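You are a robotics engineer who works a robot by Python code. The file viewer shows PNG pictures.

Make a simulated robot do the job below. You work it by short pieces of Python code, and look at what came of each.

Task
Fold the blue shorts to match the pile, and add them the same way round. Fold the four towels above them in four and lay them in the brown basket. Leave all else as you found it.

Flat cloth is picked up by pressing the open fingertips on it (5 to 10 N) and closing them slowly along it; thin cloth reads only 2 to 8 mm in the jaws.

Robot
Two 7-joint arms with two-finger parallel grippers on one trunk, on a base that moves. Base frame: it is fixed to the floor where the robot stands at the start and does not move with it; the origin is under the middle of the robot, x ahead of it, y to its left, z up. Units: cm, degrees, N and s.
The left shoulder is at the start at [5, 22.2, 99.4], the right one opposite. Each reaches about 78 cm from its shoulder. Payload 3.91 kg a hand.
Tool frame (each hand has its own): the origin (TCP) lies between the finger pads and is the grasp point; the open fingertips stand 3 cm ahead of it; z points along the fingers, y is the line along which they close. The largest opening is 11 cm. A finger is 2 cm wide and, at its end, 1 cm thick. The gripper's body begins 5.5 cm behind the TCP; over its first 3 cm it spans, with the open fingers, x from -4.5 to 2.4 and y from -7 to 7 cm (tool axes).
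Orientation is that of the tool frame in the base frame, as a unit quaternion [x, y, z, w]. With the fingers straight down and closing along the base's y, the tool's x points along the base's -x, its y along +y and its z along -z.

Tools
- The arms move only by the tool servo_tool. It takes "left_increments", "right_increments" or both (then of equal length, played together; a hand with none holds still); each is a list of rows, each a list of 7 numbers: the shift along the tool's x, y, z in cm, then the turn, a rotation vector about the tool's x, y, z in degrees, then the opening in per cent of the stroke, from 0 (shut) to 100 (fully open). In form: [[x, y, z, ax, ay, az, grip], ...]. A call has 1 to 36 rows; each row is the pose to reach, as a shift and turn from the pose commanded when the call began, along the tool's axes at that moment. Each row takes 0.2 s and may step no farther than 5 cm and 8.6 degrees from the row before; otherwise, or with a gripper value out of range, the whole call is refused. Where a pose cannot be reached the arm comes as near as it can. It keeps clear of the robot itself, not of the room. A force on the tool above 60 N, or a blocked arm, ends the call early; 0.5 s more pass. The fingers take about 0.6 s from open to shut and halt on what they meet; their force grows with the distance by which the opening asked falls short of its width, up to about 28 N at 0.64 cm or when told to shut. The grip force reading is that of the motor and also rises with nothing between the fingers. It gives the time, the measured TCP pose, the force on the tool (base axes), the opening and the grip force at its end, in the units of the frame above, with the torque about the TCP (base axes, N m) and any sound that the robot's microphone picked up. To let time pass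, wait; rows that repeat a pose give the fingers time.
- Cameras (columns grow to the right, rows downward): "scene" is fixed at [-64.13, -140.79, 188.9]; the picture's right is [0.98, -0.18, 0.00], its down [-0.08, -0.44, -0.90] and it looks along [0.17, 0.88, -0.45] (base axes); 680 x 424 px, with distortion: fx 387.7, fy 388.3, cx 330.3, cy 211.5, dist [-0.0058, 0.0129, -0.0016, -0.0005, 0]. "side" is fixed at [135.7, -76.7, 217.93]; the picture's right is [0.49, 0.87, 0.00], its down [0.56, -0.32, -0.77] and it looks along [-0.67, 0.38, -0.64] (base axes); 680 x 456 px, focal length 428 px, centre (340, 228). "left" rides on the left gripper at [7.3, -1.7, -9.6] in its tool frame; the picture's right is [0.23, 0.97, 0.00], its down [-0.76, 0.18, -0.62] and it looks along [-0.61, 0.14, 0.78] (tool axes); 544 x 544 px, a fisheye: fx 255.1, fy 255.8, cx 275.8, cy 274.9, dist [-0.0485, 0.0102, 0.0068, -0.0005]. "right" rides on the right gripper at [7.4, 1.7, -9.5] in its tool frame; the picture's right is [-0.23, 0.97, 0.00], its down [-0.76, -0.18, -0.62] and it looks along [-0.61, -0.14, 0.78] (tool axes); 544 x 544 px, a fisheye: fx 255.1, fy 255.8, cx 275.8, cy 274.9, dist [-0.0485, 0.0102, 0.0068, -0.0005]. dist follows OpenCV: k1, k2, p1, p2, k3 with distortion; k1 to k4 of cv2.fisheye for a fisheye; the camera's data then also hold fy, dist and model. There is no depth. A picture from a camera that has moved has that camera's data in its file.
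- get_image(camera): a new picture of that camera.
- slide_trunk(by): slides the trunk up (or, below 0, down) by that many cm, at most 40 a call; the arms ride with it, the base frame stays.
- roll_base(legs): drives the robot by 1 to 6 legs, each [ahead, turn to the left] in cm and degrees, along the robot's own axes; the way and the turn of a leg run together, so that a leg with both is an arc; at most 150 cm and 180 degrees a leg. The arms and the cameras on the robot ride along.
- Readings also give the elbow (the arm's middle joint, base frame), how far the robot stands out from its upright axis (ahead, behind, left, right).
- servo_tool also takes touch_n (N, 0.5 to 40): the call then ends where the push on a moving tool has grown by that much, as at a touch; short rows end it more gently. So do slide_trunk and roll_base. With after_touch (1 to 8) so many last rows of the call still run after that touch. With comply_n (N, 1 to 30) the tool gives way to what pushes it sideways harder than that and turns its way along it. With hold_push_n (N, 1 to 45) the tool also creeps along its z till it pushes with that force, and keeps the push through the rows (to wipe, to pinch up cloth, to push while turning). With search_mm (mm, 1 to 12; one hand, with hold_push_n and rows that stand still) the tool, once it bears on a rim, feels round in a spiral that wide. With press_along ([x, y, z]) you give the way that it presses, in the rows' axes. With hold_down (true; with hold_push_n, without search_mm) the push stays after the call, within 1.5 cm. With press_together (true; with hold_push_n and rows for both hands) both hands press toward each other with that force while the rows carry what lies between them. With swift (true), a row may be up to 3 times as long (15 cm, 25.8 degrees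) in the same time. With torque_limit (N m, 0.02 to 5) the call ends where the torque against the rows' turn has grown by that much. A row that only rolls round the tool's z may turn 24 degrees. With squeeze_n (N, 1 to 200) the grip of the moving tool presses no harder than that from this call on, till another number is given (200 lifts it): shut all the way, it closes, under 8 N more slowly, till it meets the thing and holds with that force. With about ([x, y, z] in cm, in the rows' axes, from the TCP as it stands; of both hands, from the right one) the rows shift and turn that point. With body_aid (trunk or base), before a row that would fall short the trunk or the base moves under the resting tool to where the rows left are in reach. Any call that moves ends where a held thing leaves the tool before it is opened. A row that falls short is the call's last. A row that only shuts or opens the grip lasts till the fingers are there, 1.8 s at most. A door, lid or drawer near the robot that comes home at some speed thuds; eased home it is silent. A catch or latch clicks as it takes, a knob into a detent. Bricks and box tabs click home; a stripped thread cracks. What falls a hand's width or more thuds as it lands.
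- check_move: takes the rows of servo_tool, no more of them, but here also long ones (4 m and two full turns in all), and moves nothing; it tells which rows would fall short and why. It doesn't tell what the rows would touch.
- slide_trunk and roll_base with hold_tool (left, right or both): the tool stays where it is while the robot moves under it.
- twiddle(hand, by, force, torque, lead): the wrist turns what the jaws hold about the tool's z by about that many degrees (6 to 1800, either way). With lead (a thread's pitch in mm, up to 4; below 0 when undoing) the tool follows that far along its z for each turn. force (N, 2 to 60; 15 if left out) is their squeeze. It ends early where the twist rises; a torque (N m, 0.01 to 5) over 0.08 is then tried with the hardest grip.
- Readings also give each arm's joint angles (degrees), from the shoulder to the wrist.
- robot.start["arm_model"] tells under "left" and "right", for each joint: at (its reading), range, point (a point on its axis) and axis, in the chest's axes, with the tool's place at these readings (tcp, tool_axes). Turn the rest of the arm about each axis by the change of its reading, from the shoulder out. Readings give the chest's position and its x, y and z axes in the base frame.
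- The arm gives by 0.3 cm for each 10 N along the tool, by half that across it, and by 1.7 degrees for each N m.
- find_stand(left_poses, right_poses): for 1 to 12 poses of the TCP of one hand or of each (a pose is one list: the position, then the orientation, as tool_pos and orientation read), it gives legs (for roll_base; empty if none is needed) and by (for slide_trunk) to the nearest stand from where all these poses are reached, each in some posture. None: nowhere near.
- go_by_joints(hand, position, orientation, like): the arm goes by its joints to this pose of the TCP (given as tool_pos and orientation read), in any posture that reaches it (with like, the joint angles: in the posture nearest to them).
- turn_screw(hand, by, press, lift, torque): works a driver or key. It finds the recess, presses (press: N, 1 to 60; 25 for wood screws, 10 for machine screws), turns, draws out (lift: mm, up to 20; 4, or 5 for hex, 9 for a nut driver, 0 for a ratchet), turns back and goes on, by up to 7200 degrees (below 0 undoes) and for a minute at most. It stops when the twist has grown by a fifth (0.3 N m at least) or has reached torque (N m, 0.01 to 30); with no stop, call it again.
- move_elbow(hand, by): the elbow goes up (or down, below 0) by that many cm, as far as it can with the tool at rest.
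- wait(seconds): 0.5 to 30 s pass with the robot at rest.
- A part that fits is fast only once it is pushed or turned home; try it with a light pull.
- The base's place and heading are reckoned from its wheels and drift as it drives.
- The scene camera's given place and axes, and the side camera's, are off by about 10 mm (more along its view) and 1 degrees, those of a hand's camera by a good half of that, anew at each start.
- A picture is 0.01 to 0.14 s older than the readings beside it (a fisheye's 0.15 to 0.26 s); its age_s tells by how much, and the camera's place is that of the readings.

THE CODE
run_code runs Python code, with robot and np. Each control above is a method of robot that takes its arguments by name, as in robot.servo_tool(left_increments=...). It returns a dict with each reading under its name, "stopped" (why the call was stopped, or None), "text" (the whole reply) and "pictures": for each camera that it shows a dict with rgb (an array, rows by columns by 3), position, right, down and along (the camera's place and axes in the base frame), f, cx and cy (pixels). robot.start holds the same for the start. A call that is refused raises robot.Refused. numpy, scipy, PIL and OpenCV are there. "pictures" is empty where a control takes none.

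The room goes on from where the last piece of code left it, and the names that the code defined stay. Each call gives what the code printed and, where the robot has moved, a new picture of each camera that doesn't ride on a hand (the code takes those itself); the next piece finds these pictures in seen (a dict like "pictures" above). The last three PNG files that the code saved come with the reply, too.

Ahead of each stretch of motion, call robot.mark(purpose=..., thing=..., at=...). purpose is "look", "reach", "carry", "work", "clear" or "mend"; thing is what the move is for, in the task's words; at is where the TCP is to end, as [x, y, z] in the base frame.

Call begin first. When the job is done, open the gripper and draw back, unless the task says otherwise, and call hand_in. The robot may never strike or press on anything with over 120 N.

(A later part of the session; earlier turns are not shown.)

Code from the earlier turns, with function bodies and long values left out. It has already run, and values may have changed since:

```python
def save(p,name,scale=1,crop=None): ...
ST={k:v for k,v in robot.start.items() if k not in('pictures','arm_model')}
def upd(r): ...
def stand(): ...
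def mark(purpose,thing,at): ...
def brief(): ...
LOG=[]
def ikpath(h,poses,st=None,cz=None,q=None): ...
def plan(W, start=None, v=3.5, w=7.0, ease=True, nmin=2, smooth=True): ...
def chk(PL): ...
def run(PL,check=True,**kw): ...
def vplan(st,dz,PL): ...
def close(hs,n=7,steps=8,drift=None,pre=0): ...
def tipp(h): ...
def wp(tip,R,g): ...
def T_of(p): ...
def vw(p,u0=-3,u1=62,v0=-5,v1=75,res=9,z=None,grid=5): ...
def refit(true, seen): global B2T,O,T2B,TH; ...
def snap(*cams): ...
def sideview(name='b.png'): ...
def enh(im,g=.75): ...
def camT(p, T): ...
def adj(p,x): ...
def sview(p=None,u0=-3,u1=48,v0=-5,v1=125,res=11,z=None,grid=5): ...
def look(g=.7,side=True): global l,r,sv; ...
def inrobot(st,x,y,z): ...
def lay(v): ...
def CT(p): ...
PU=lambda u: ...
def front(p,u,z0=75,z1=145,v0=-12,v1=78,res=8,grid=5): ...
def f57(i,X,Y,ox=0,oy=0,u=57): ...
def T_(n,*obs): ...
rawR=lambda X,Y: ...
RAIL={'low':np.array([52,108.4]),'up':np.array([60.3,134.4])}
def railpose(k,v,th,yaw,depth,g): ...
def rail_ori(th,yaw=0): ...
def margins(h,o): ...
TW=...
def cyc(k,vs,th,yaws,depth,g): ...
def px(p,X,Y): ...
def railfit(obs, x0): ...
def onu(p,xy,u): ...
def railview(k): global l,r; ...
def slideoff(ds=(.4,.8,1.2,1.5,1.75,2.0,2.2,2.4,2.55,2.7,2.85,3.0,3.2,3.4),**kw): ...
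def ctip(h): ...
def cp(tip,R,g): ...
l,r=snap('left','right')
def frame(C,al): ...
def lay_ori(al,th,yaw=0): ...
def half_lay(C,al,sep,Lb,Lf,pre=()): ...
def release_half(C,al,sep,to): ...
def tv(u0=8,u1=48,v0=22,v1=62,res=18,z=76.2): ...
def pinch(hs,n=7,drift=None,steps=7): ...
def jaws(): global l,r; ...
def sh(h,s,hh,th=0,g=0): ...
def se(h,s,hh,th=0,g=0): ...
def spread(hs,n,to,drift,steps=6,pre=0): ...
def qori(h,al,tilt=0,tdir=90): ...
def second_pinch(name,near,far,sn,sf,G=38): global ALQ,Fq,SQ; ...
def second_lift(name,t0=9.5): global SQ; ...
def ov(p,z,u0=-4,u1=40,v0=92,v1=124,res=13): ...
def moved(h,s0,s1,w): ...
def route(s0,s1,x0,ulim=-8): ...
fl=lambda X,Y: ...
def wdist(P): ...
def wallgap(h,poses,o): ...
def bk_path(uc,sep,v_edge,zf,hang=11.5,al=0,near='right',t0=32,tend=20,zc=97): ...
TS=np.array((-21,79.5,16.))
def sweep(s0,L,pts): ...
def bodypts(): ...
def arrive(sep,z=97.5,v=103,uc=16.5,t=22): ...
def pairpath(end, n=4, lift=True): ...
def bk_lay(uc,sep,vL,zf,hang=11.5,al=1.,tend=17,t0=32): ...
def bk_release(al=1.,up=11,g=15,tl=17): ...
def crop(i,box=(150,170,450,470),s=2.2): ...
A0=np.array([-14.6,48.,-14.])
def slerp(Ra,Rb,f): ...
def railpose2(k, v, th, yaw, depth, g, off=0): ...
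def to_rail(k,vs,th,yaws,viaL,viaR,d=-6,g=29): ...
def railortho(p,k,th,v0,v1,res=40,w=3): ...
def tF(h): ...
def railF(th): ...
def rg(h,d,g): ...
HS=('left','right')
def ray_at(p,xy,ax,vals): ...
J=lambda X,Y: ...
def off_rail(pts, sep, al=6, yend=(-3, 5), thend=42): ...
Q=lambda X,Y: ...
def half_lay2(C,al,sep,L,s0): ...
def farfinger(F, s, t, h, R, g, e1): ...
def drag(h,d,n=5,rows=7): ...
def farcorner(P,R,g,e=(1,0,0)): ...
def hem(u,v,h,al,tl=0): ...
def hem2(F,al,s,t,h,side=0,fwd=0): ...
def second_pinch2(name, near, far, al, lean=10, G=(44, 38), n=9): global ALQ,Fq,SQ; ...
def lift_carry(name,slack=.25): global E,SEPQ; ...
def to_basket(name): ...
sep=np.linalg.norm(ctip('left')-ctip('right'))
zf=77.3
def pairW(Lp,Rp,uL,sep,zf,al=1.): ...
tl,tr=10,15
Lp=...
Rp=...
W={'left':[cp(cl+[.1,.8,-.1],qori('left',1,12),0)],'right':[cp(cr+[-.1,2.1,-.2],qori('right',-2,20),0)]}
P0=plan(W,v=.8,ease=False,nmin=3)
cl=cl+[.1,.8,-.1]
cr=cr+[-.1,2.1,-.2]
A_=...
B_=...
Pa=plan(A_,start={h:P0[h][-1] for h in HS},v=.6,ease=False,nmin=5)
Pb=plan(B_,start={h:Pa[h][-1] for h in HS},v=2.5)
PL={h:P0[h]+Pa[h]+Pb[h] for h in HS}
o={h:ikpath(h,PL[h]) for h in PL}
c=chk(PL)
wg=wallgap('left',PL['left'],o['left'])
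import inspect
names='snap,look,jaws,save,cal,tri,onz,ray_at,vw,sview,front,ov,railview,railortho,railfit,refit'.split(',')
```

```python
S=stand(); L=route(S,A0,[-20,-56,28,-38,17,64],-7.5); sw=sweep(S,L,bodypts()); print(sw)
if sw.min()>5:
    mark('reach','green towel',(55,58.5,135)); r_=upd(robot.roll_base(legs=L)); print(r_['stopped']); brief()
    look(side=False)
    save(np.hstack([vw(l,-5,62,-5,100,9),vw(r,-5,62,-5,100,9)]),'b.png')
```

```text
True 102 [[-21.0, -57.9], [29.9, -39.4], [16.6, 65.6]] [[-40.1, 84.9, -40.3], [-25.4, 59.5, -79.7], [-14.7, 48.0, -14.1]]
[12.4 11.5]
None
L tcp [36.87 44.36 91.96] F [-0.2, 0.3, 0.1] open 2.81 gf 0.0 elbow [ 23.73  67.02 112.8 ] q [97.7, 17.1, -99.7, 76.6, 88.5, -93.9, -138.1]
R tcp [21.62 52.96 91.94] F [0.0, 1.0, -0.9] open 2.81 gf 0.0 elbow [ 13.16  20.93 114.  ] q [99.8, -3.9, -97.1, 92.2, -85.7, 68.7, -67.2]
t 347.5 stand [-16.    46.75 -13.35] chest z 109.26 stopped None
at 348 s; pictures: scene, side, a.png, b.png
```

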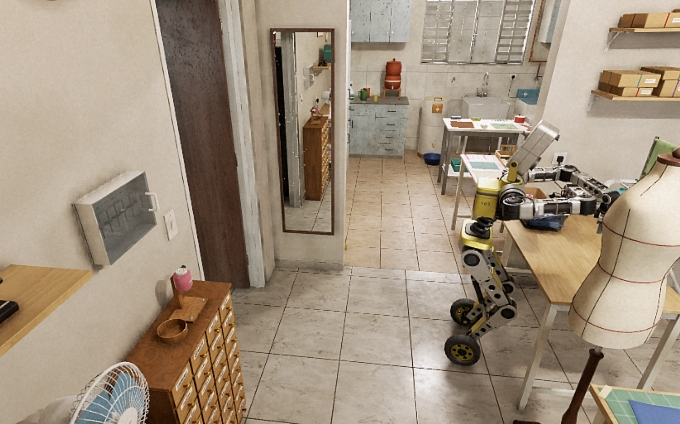

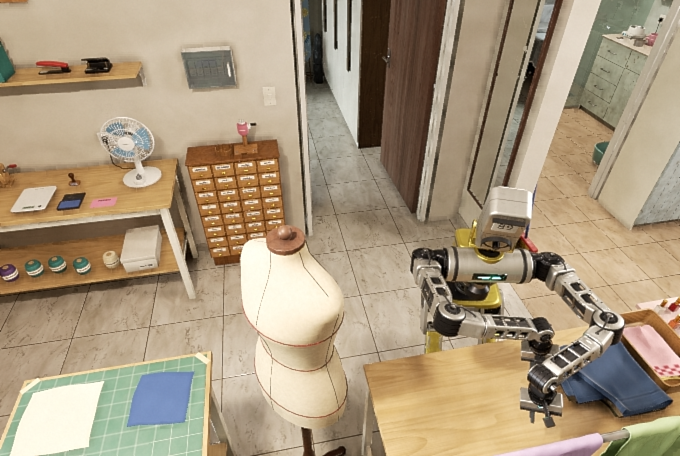

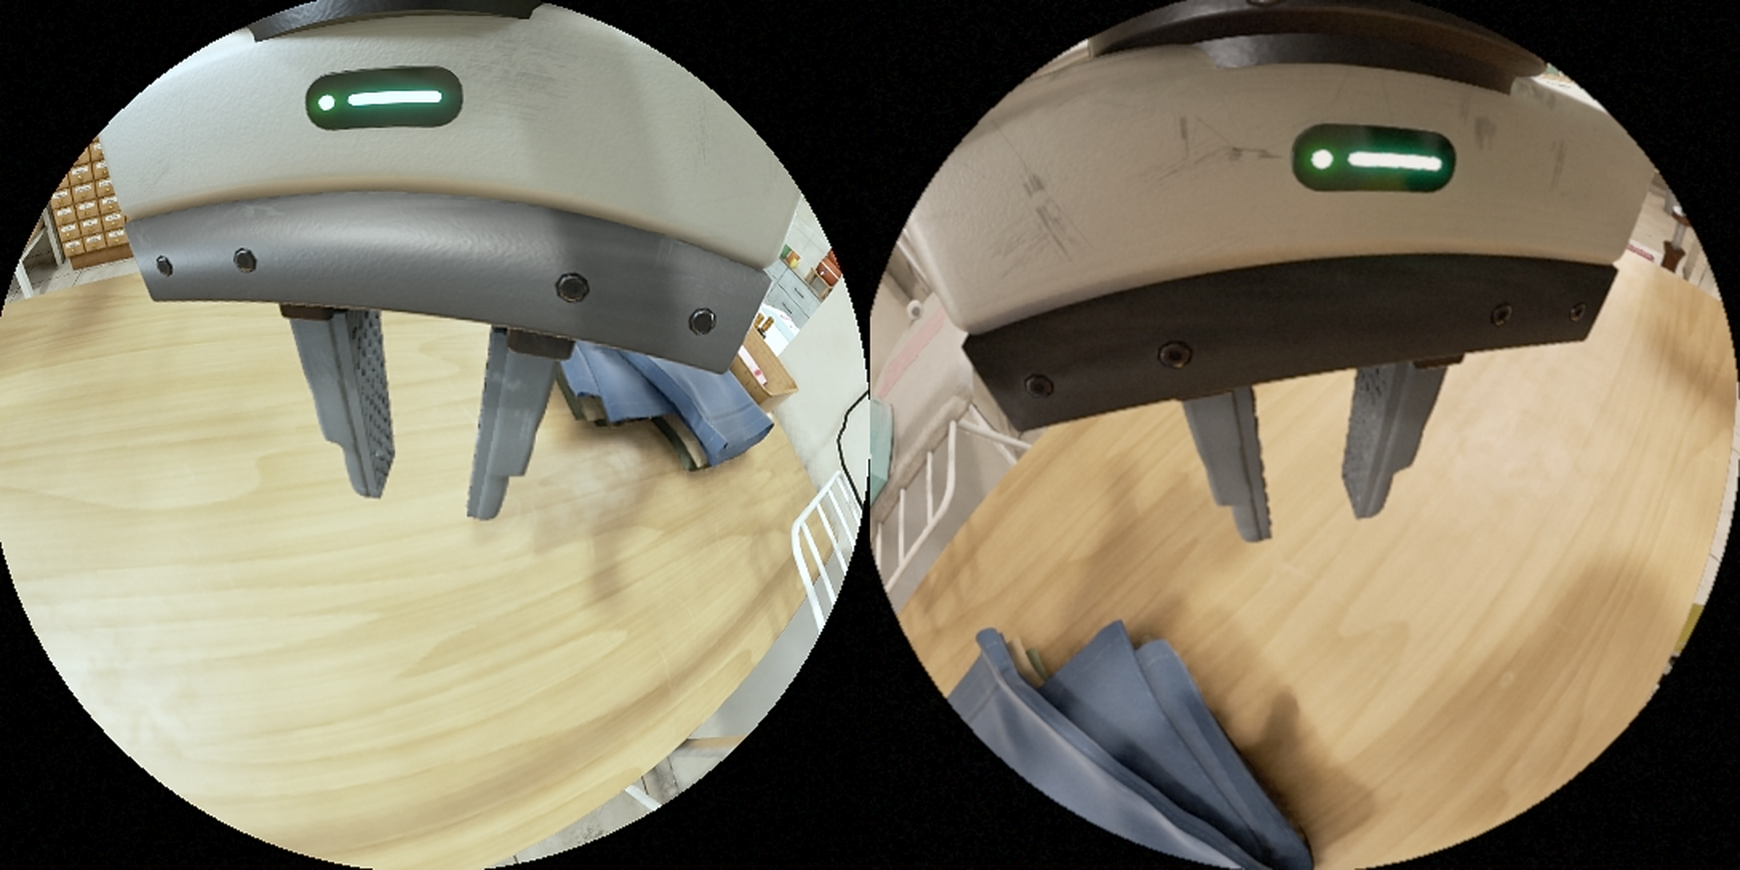

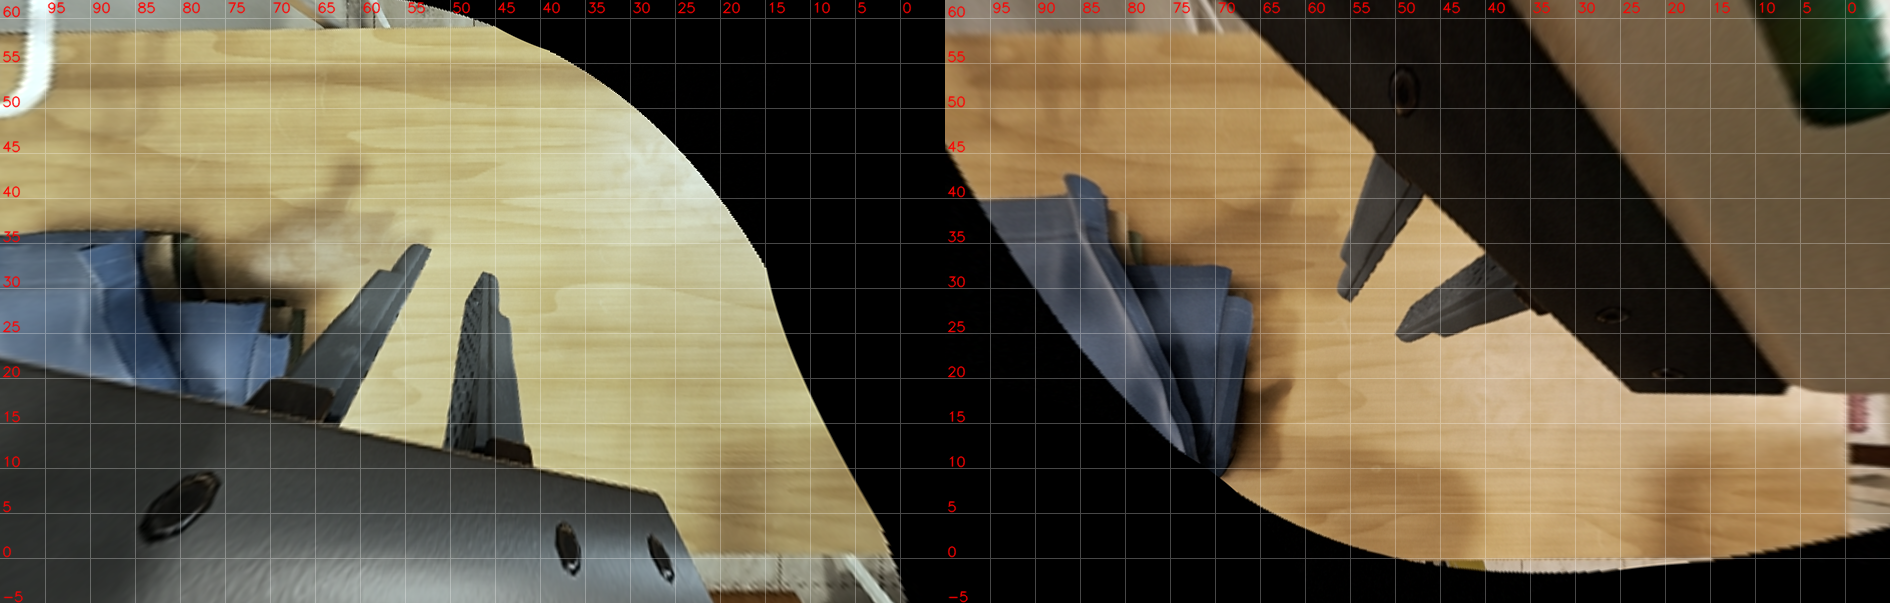

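```python
mark('reach','green towel',(55,58.5,135)); upd(robot.slide_trunk(by=13))
k,vs,th,yaws=TW['green']
W=to_rail(k,vs,th,yaws,[((38,54,116),.35),((44,58,130),.8)],[((26,44,114),.35),((41,39,130),.8)],d=-5)
PL=plan(W,v=4.2,w=7.8); c=chk({h:PL[h][:36] for h in PL}); print(len(PL['left']),c[:600],[margins(h,ikpath(h,PL[h])) for h in PL])
if c=='ok':
    run(PL); brief(); look(side=False)
    save(np.vstack([railortho(l,k,th,50,68,50),railortho(r,k,th,30,48,50)]),'b.png')
```

```text
19 ok ['err 0.0 minmargin 22 (j6 @0) form 95.1', 'err 0.0 minmargin 18 (j2 @18) form 33.7']
["left joints allow a turn about the tool's z of: [150.0, -280.0]", "right joints allow a turn about the tool's z of: [240.0, -120.0]", 'stops so far: 2']
L tcp [ 52.6   58.81 136.51] F [0.8, 0.3, -1.1] open 3.12 gf 0.1 elbow [ 19.1   80.76 127.6 ] q [111.2, 43.6, -77.9, 82.9, 46.9, -66.4, -38.9]
R tcp [ 52.54  38.4  136.55] F [-0.4, 0.8, -1.3] open 3.12 gf 0.0 elbow [ 11.09  21.85 130.9 ] q [113.4, -4.7, -83.4, 38.8, -112.6, 42.5, -54.3]
t 354.6 stand [-16.    46.74 -13.35] chest z 118.92 stopped None
at 355 s; pictures: scene, side, a.png, b.png
```

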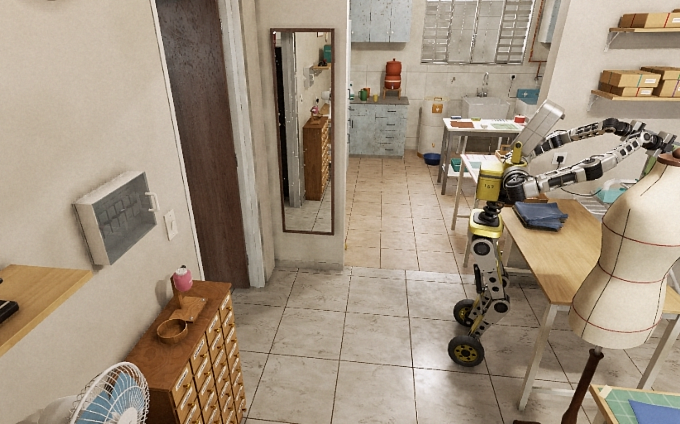

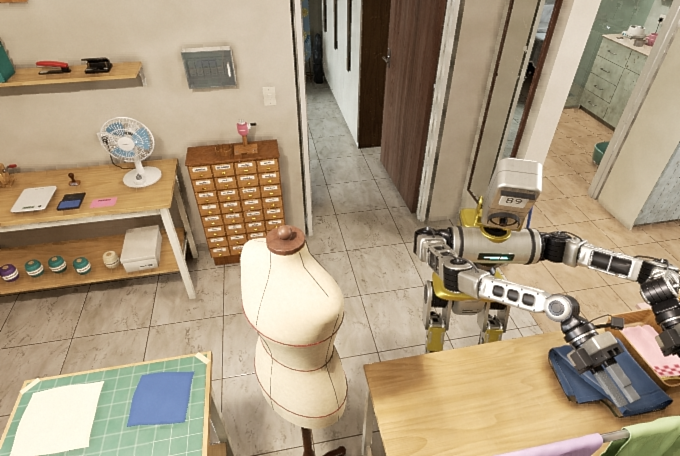

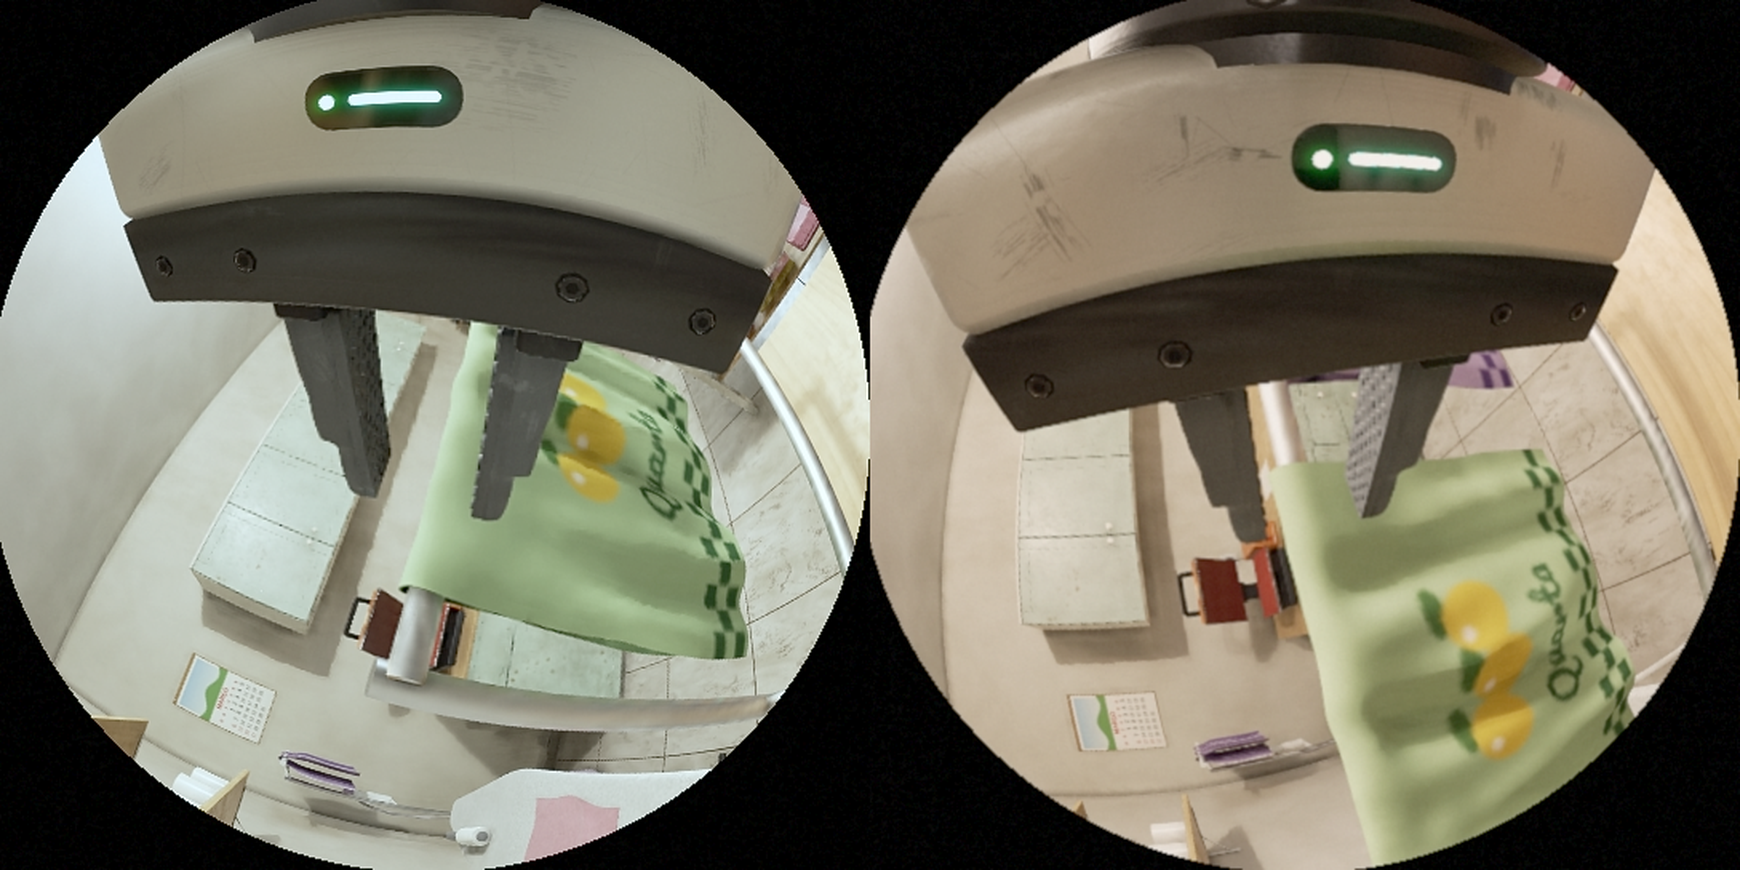

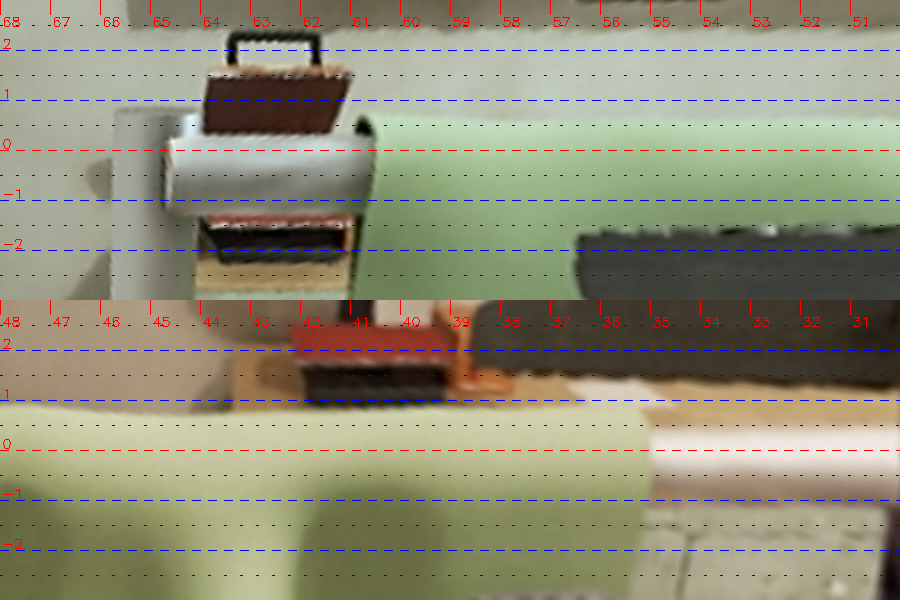

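```python
RG=dict(k='up',th=75,v={'left':57.8,'right':37.9},yaw={'left':-5,'right':10},off={'left':-.5,'right':-.3})
l0,r0=l,r
PL=plan({h:[rg(h,-1.5,29),rg(h,1.8,29)] for h in HS},v=1.6); c=chk(PL); print(c[:500])
if c=='ok':
    mark('reach','green towel',rg('left',1.8,29)[0]); r_=run(PL,touch_n=9); print(railF(75)); 
    jaws()
    save(np.vstack([railortho(l,k,th,52,68,50),railortho(r,k,th,30,46,50)]),'b.png')
    if not r_['stopped']:
        RG['off']={'left':-.7,'right':-.5}
        mark('work','green towel',rg('left',1.8,29)[0]); run({h:[rg(h,1.8,0)]*3 for h in HS},check=False,squeeze_n=9); print(railF(75)); brief()
```

```text
right hand would fall short: row 4, 5, 6 (row 4: the arm is stretched; short by 1.4 cm and 0.0 degrees; no clear posture reaches the last pose from here; it does with the base 10.0 cm ahead and 0.0 to the left; with body_aid the robot looks for a place from which the rows are in reach)
at 355 s; pictures: scene, side
```

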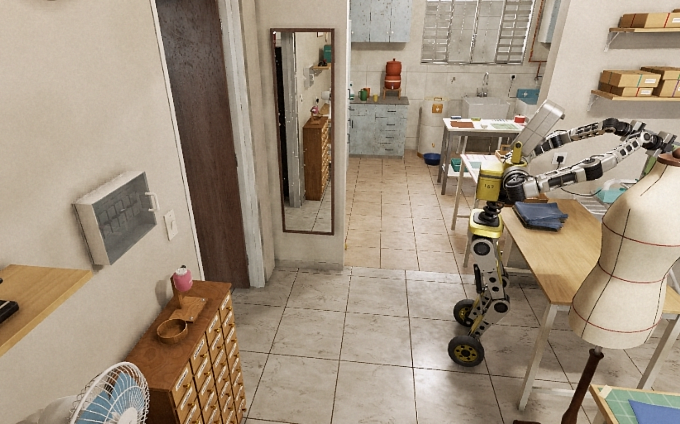

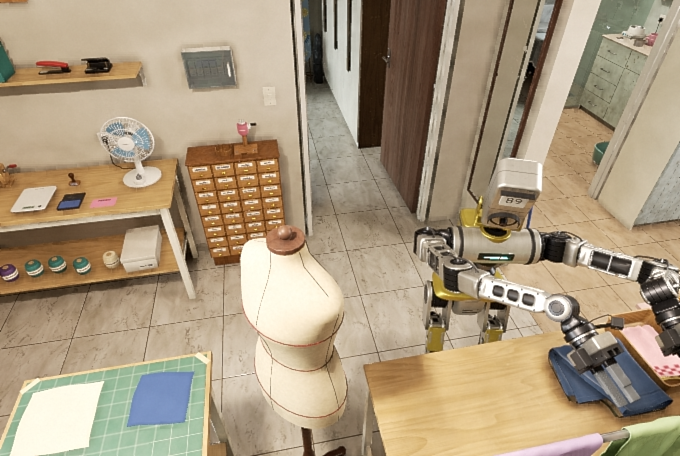

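```python
S=stand(); print(ST.get('trunk travel left'), [k_ for k_ in ST if 'trunk' in k_])
goal={h:[rg(h,-1.5,29),rg(h,1.8,29)] for h in HS}
for dz in(0,3,5):
    for du in(0,1.5,2.5):
        st=S+[du,0,0]; print(dz,du,vplan(st,dz,goal)[:110])
print([ (k_,ST[k_]) for k_ in ST if 'trunk' in k_])
```

```text
None ['trunk travel left (down, up)']
0 0 right hand would fall short: row 2 (row 2: the arm is stretched; short by 3.4 cm and 0.0 degrees; no clear pos
0 1.5 right hand would fall short: row 2 (row 2: the arm is stretched; short by 1.8 cm and 0.0 degrees; the last pos
0 2.5 right hand would fall short: row 2 (row 2: the arm is stretched; short by 0.6 cm and 0.0 degrees; the last pos
3 0 right hand would fall short: row 2 (row 2: the arm is stretched; short by 2.2 cm and 0.0 degrees; no clear pos
3 1.5 right hand would fall short: row 2 (row 2: the arm is stretched; short by 0.6 cm and 0.0 degrees; the last pos
3 2.5 ok
5 0 right hand would fall short: row 2 (row 2: the arm is stretched; short by 1.7 cm and 0.0 degrees; no clear pos
5 1.5 ok
5 2.5 ok
[('trunk travel left (down, up)', [-43.1, 5.1])]
at 355 s; pictures: scene, side
```

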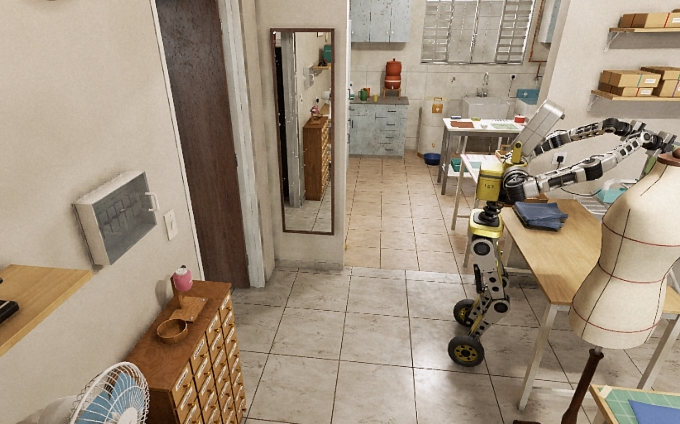

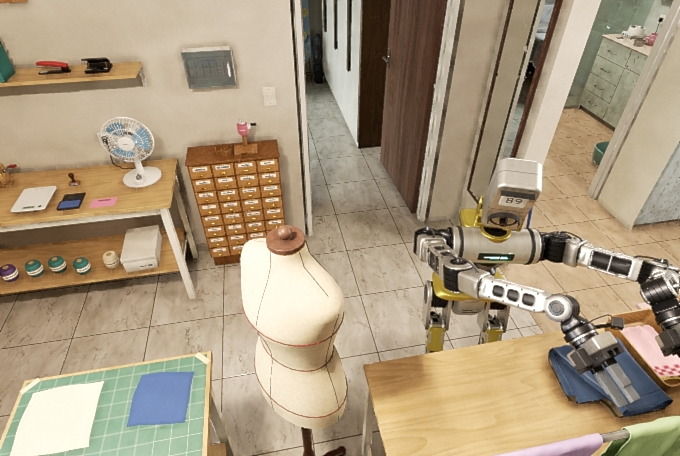

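```python
mark('reach','green towel',rg('left',1.8,29)[0])
upd(robot.slide_trunk(by=5,hold_tool='both')); r_=upd(robot.roll_base(legs=[[2.5,3]],hold_tool='both')); print(r_['stopped']); brief()
PL=plan({h:[rg(h,-2.2,29)] for h in HS},v=1.6); c=chk(plan({h:[rg(h,-1.5,29),rg(h,1.8,29)] for h in HS},v=1.6)); print(c[:500])
if c=='ok': run(PL)
jaws()
save(np.vstack([railortho(l,k,th,52,68,50),railortho(r,k,th,30,46,50)]),'b.png')
```

```text
None
L tcp [ 52.56  58.83 136.48] F [0.6, -0.2, -1.5] open 3.12 gf 0.1 elbow [ 19.81  81.51 128.  ] q [111.9, 42.5, -78.6, 86.8, 47.2, -67.7, -36.1]
R tcp [ 52.56  38.51 136.49] F [0.4, -0.1, -2.5] open 3.12 gf 0.0 elbow [ 13.92  17.5  131.7 ] q [115.0, 5.8, -86.2, 56.9, -119.4, 47.5, -40.9]
t 356.4 stand [-13.37  45.95 -10.35] chest z 118.98 stopped None
ok
["left joints allow a turn about the tool's z of: [150.0, -280.0]", "right joints allow a turn about the tool's z of: [240.0, -130.0]", 'stops so far: 3']
at 357 s; pictures: scene, side, a.png, b.png
```

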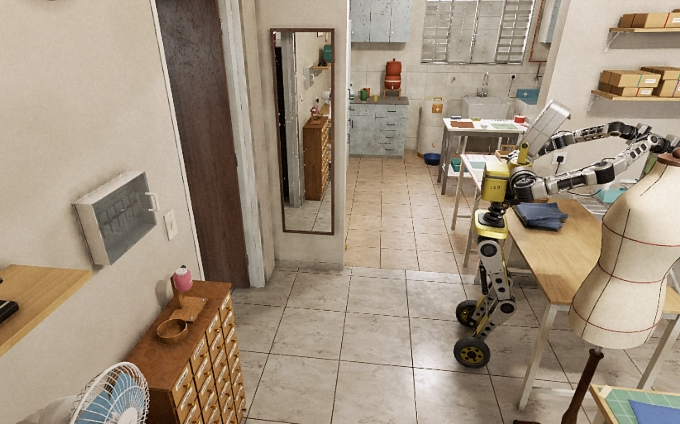

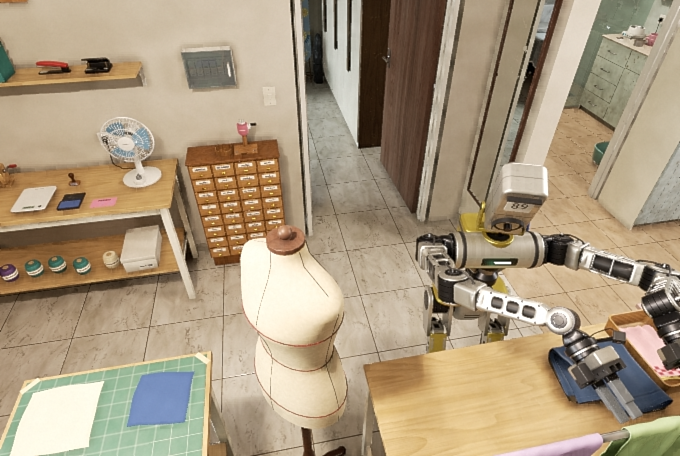

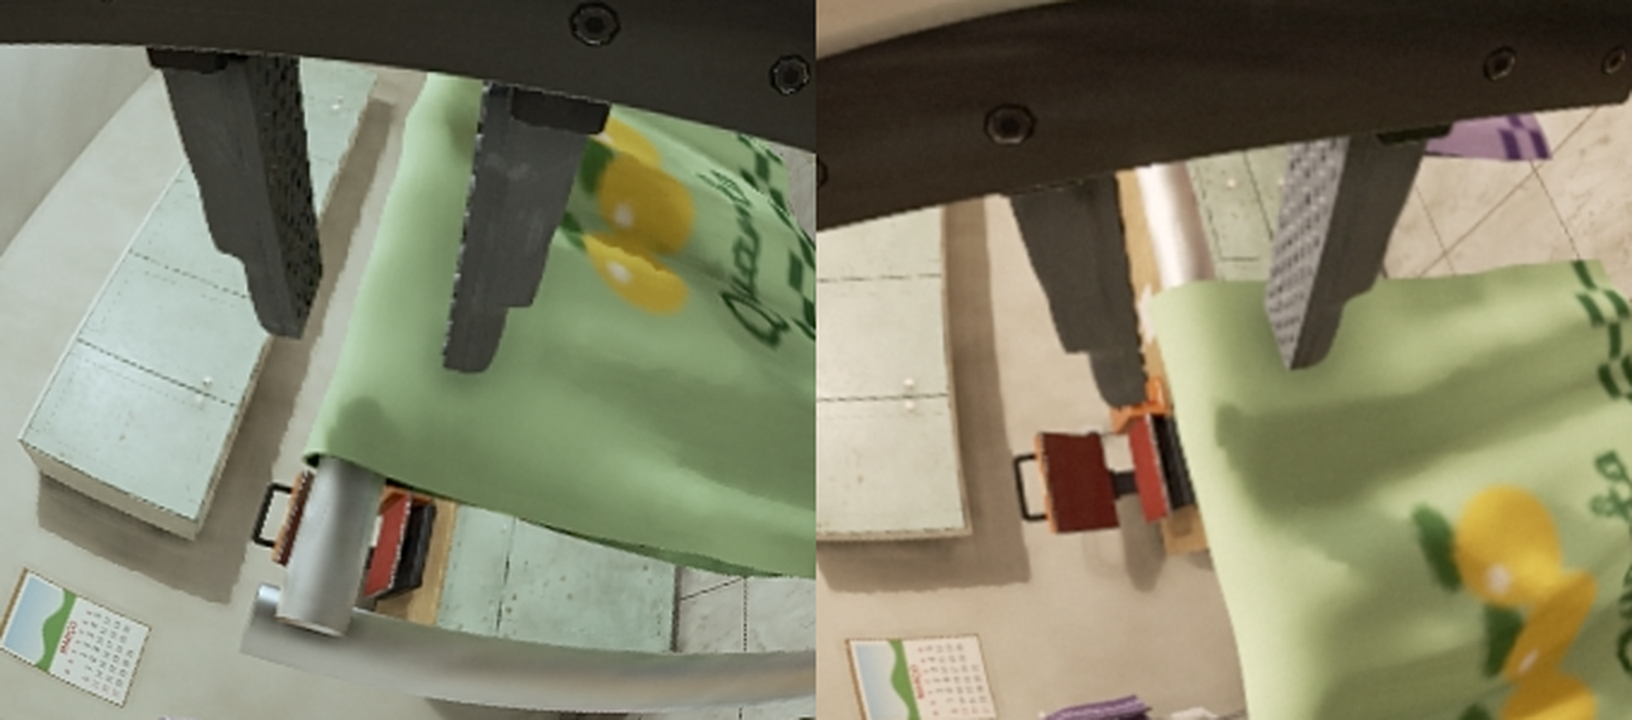

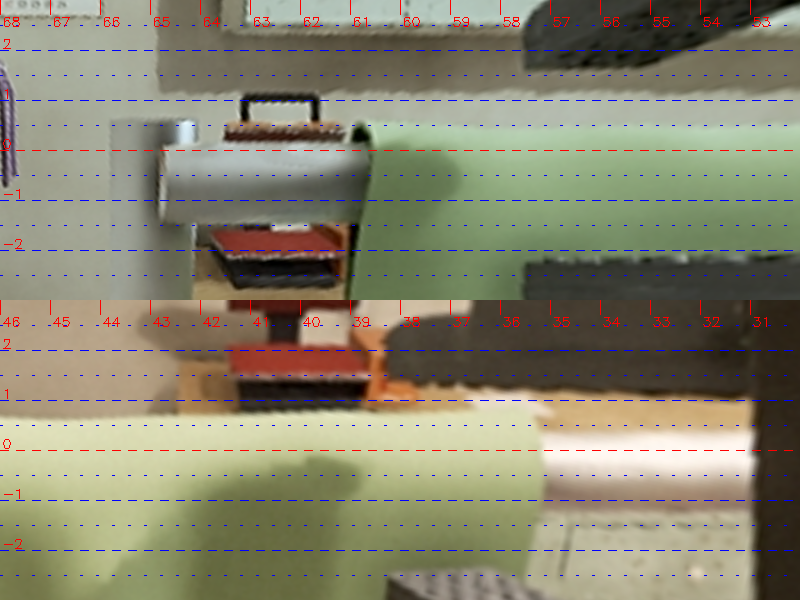

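```python
RG['off']={'left':-.75,'right':-.5}
mark('reach','green towel',rg('left',1.8,29)[0]); r_=run(plan({h:[rg(h,1.8,28)] for h in HS},v=1.4),touch_n=10); F0=railF(75); print(F0)
if not r_['stopped']:
    RG['off']={'left':-.9,'right':-.65}
    mark('work','green towel',rg('left',1.8,29)[0]); run({h:[rg(h,1.8,0)]*3 for h in HS},check=False,squeeze_n=9); print(railF(75)); brief()
jaws()
```

```text
["left joints allow a turn about the tool's z of: [150.0, -280.0]", "right joints allow a turn about the tool's z of: [240.0, -110.0]", 'stops so far: 3']
{'left': {'y': -1.4, 'z': 0.1, 'v': 0.1}, 'right': {'y': -1.1, 'z': -0.4, 'v': 1.2}}
["left joints allow a turn about the tool's z of: [150.0, -280.0]", "right joints allow a turn about the tool's z of: [240.0, -110.0]", 'stops so far: 3']
{'left': {'y': 4.4, 'z': 0.7, 'v': -0.7}, 'right': {'y': 1.4, 'z': -0.7, 'v': 0.6}}
L tcp [ 58.88  58.05 134.22] F [1.5, -1.2, 4.1] open 1.82 gf 6.8 elbow [ 21.9   78.18 126.9 ] q [107.3, 35.6, -79.0, 71.1, 45.4, -57.4, -40.9]
R tcp [ 58.99  37.29 134.25] F [-0.1, 0.7, 1.5] open 1.87 gf 7.8 elbow [ 15.62  24.43 129.1 ] q [109.7, -8.1, -82.3, 24.9, -109.3, 36.9, -64.4]
t 361.0 stand [-13.36  45.95 -10.35] chest z 118.99 stopped None
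at 361 s; pictures: scene, side, a.png
```

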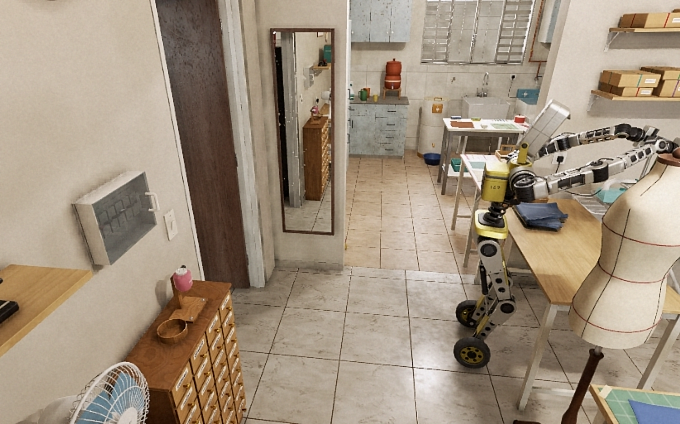

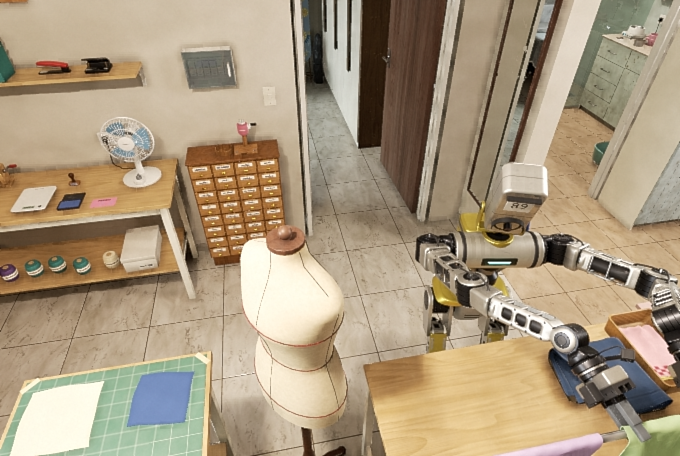

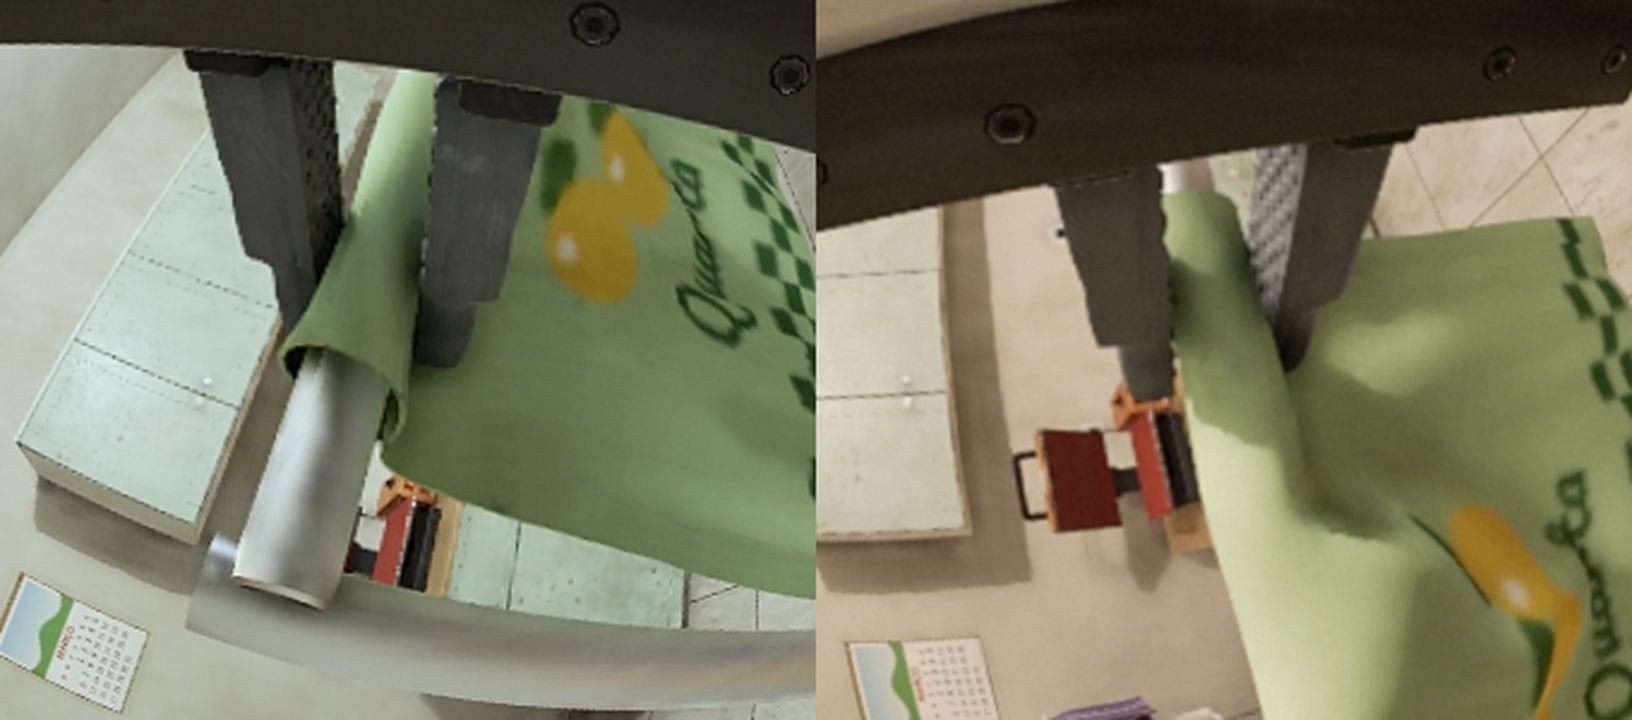

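```python
RG['off']={'left':-.95,'right':-.9}
mark('work','green towel',rg('left',-1.6,0)[0])
run({h:[rg(h,d,0) for d in(1.8,1.5,1.15,.8,.4)] for h in HS},check=False,squeeze_n=9); print(railF(75),[ST[h+'_opening'] for h in HS])
RG['off']={'left':-.85,'right':-.75}
run({h:[rg(h,d,0) for d in(.15,-.1,-.35,-.6,-.85,-1.1,-1.35,-1.6,-1.6)] for h in HS},check=False,squeeze_n=11); print(railF(75)); brief()
jaws()
```

```text
["left joints allow a turn about the tool's z of: [150.0, -280.0]", "right joints allow a turn about the tool's z of: [240.0, -120.0]", 'stops so far: 3']
{'left': {'y': 12.3, 'z': 5.2, 'v': 0.6}, 'right': {'y': 10.1, 'z': 3.4, 'v': -0.2}} [1.82, 1.85]
["left joints allow a turn about the tool's z of: [150.0, -280.0]", "right joints allow a turn about the tool's z of: [240.0, -130.0]", 'stops so far: 3']
{'left': {'y': -0.2, 'z': 0.9, 'v': -0.4}, 'right': {'y': -1.5, 'z': 0.5, 'v': -0.9}}
L tcp [ 55.56  58.   134.15] F [0.7, -0.6, -0.4] open 0.26 gf 11.2 elbow [ 21.14  79.94 126.9 ] q [108.1, 39.3, -78.2, 80.8, 45.2, -64.0, -37.4]
R tcp [ 55.63  37.46 134.46] F [-0.2, -0.9, -1.6] open 1.04 gf 11.7 elbow [ 14.87  19.16 130.3 ] q [112.0, 2.3, -86.3, 47.2, -116.9, 43.2, -47.3]
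t 364.7 stand [-13.36  45.95 -10.35] chest z 118.98 stopped None
at 365 s; pictures: scene, side, a.png
```

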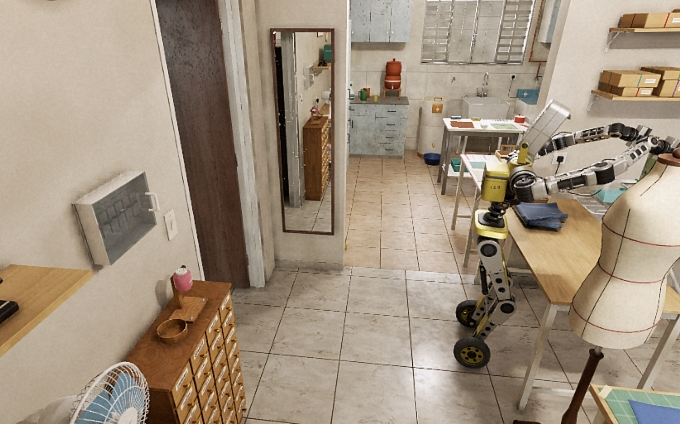

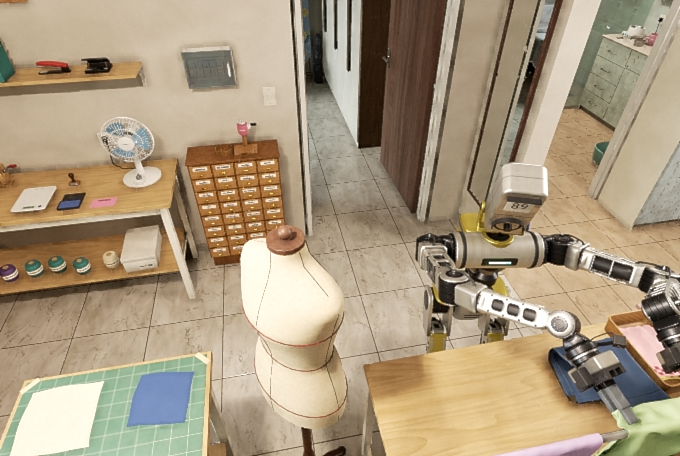

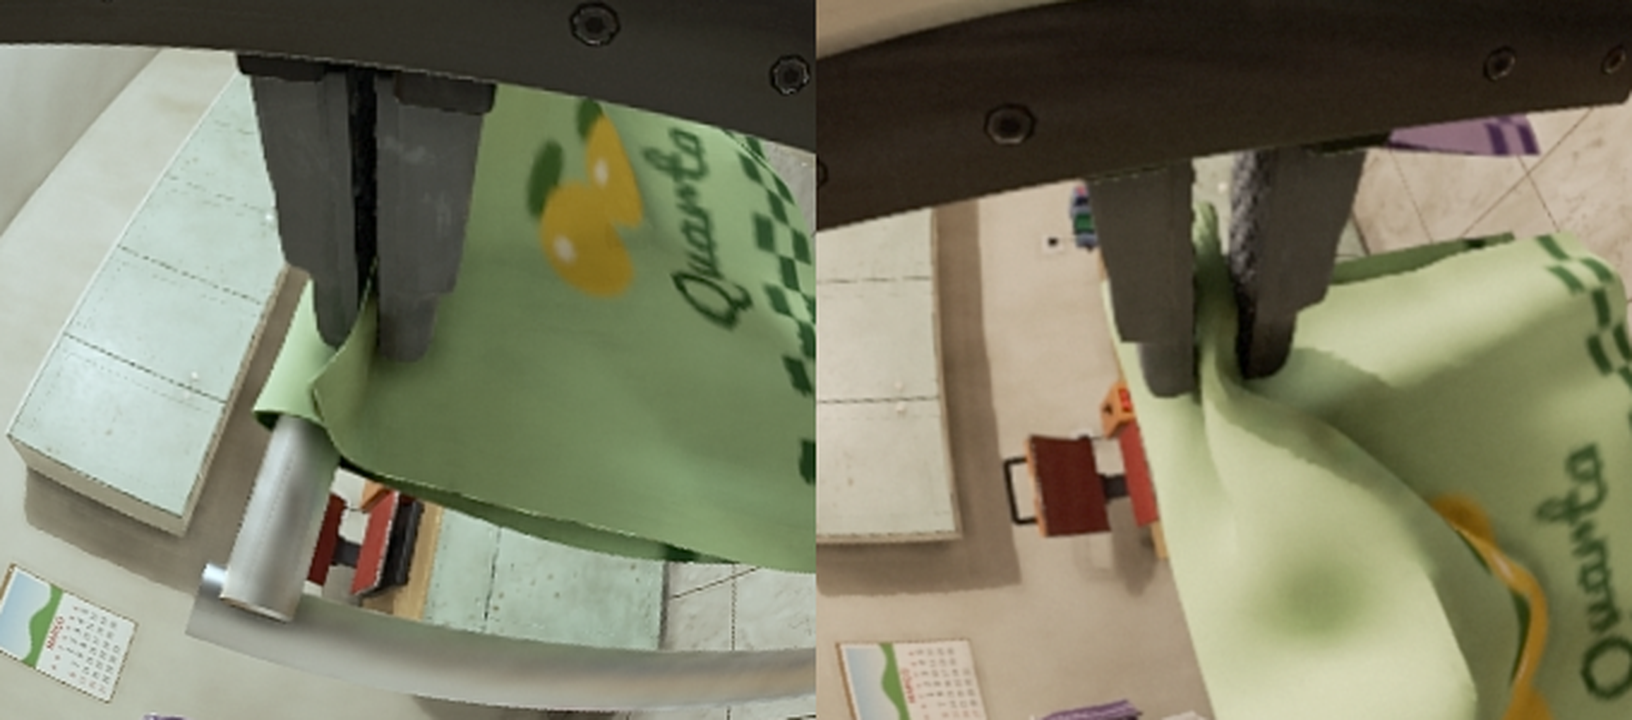

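```python
run({'left':[rg('left',d,0) for d in(-1.7,-1.8,-1.9,-2,-2)],'right':[rg('right',d,0) for d in(-1.75,-1.9,-2.1,-2.3,-2.3)]},check=False,squeeze_n=200)
op=[ST[h+'_opening'] for h in HS]; print(op,railF(75))
SEP=20.8
if min(op)>.2 and max(op)<.9:
    W=off_rail([(52,47.5,135.5,.08),(44,46,135.5,.3),(37.5,44.5,131,.6),(35.5,43.5,122,.85),(37,43,114.5,1)],SEP)
    PL=plan(W,v=3,w=6); c=chk(PL); print(c[:400],[margins(h,ikpath(h,PL[h])) for h in PL])
    if c=='ok':
        mark('carry','green towel',W['left'][-1][0]); run(PL); brief()
look(side=False)
```

```text
["left joints allow a turn about the tool's z of: [150.0, -280.0]", "right joints allow a turn about the tool's z of: [240.0, -130.0]", 'stops so far: 3']
[0.23, 0.65] {'left': {'y': -0.8, 'z': 1.0, 'v': 0.1}, 'right': {'y': -1.7, 'z': -0.0, 'v': 0.2}}
ok ['err 0.0 minmargin 9 (j6 @9) form 106.3', 'err 0.0 minmargin 29 (j2 @0) form 29.3']
["left joints allow a turn about the tool's z of: [180.0, -180.0]", "right joints allow a turn about the tool's z of: [240.0, -140.0]", 'stops so far: 3']
L tcp [ 33.84  53.39 116.74] F [-0.5, -0.1, -0.2] open 0.23 gf 28.6 elbow [ 20.41  81.59 126.3 ] q [107.8, 42.8, -84.2, 122.9, 68.4, -98.2, 0.8]
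R tcp [ 36.23  32.22 116.66] F [-0.3, 0.2, 0.0] open 0.65 gf 16.9 elbow [  9.21   4.49 127.2 ] q [108.3, 33.2, -89.6, 105.7, -105.6, 68.8, -30.1]
t 370.6 stand [-13.36  45.95 -10.35] chest z 119.06 stopped None
at 371 s; pictures: scene, side, a.png
```

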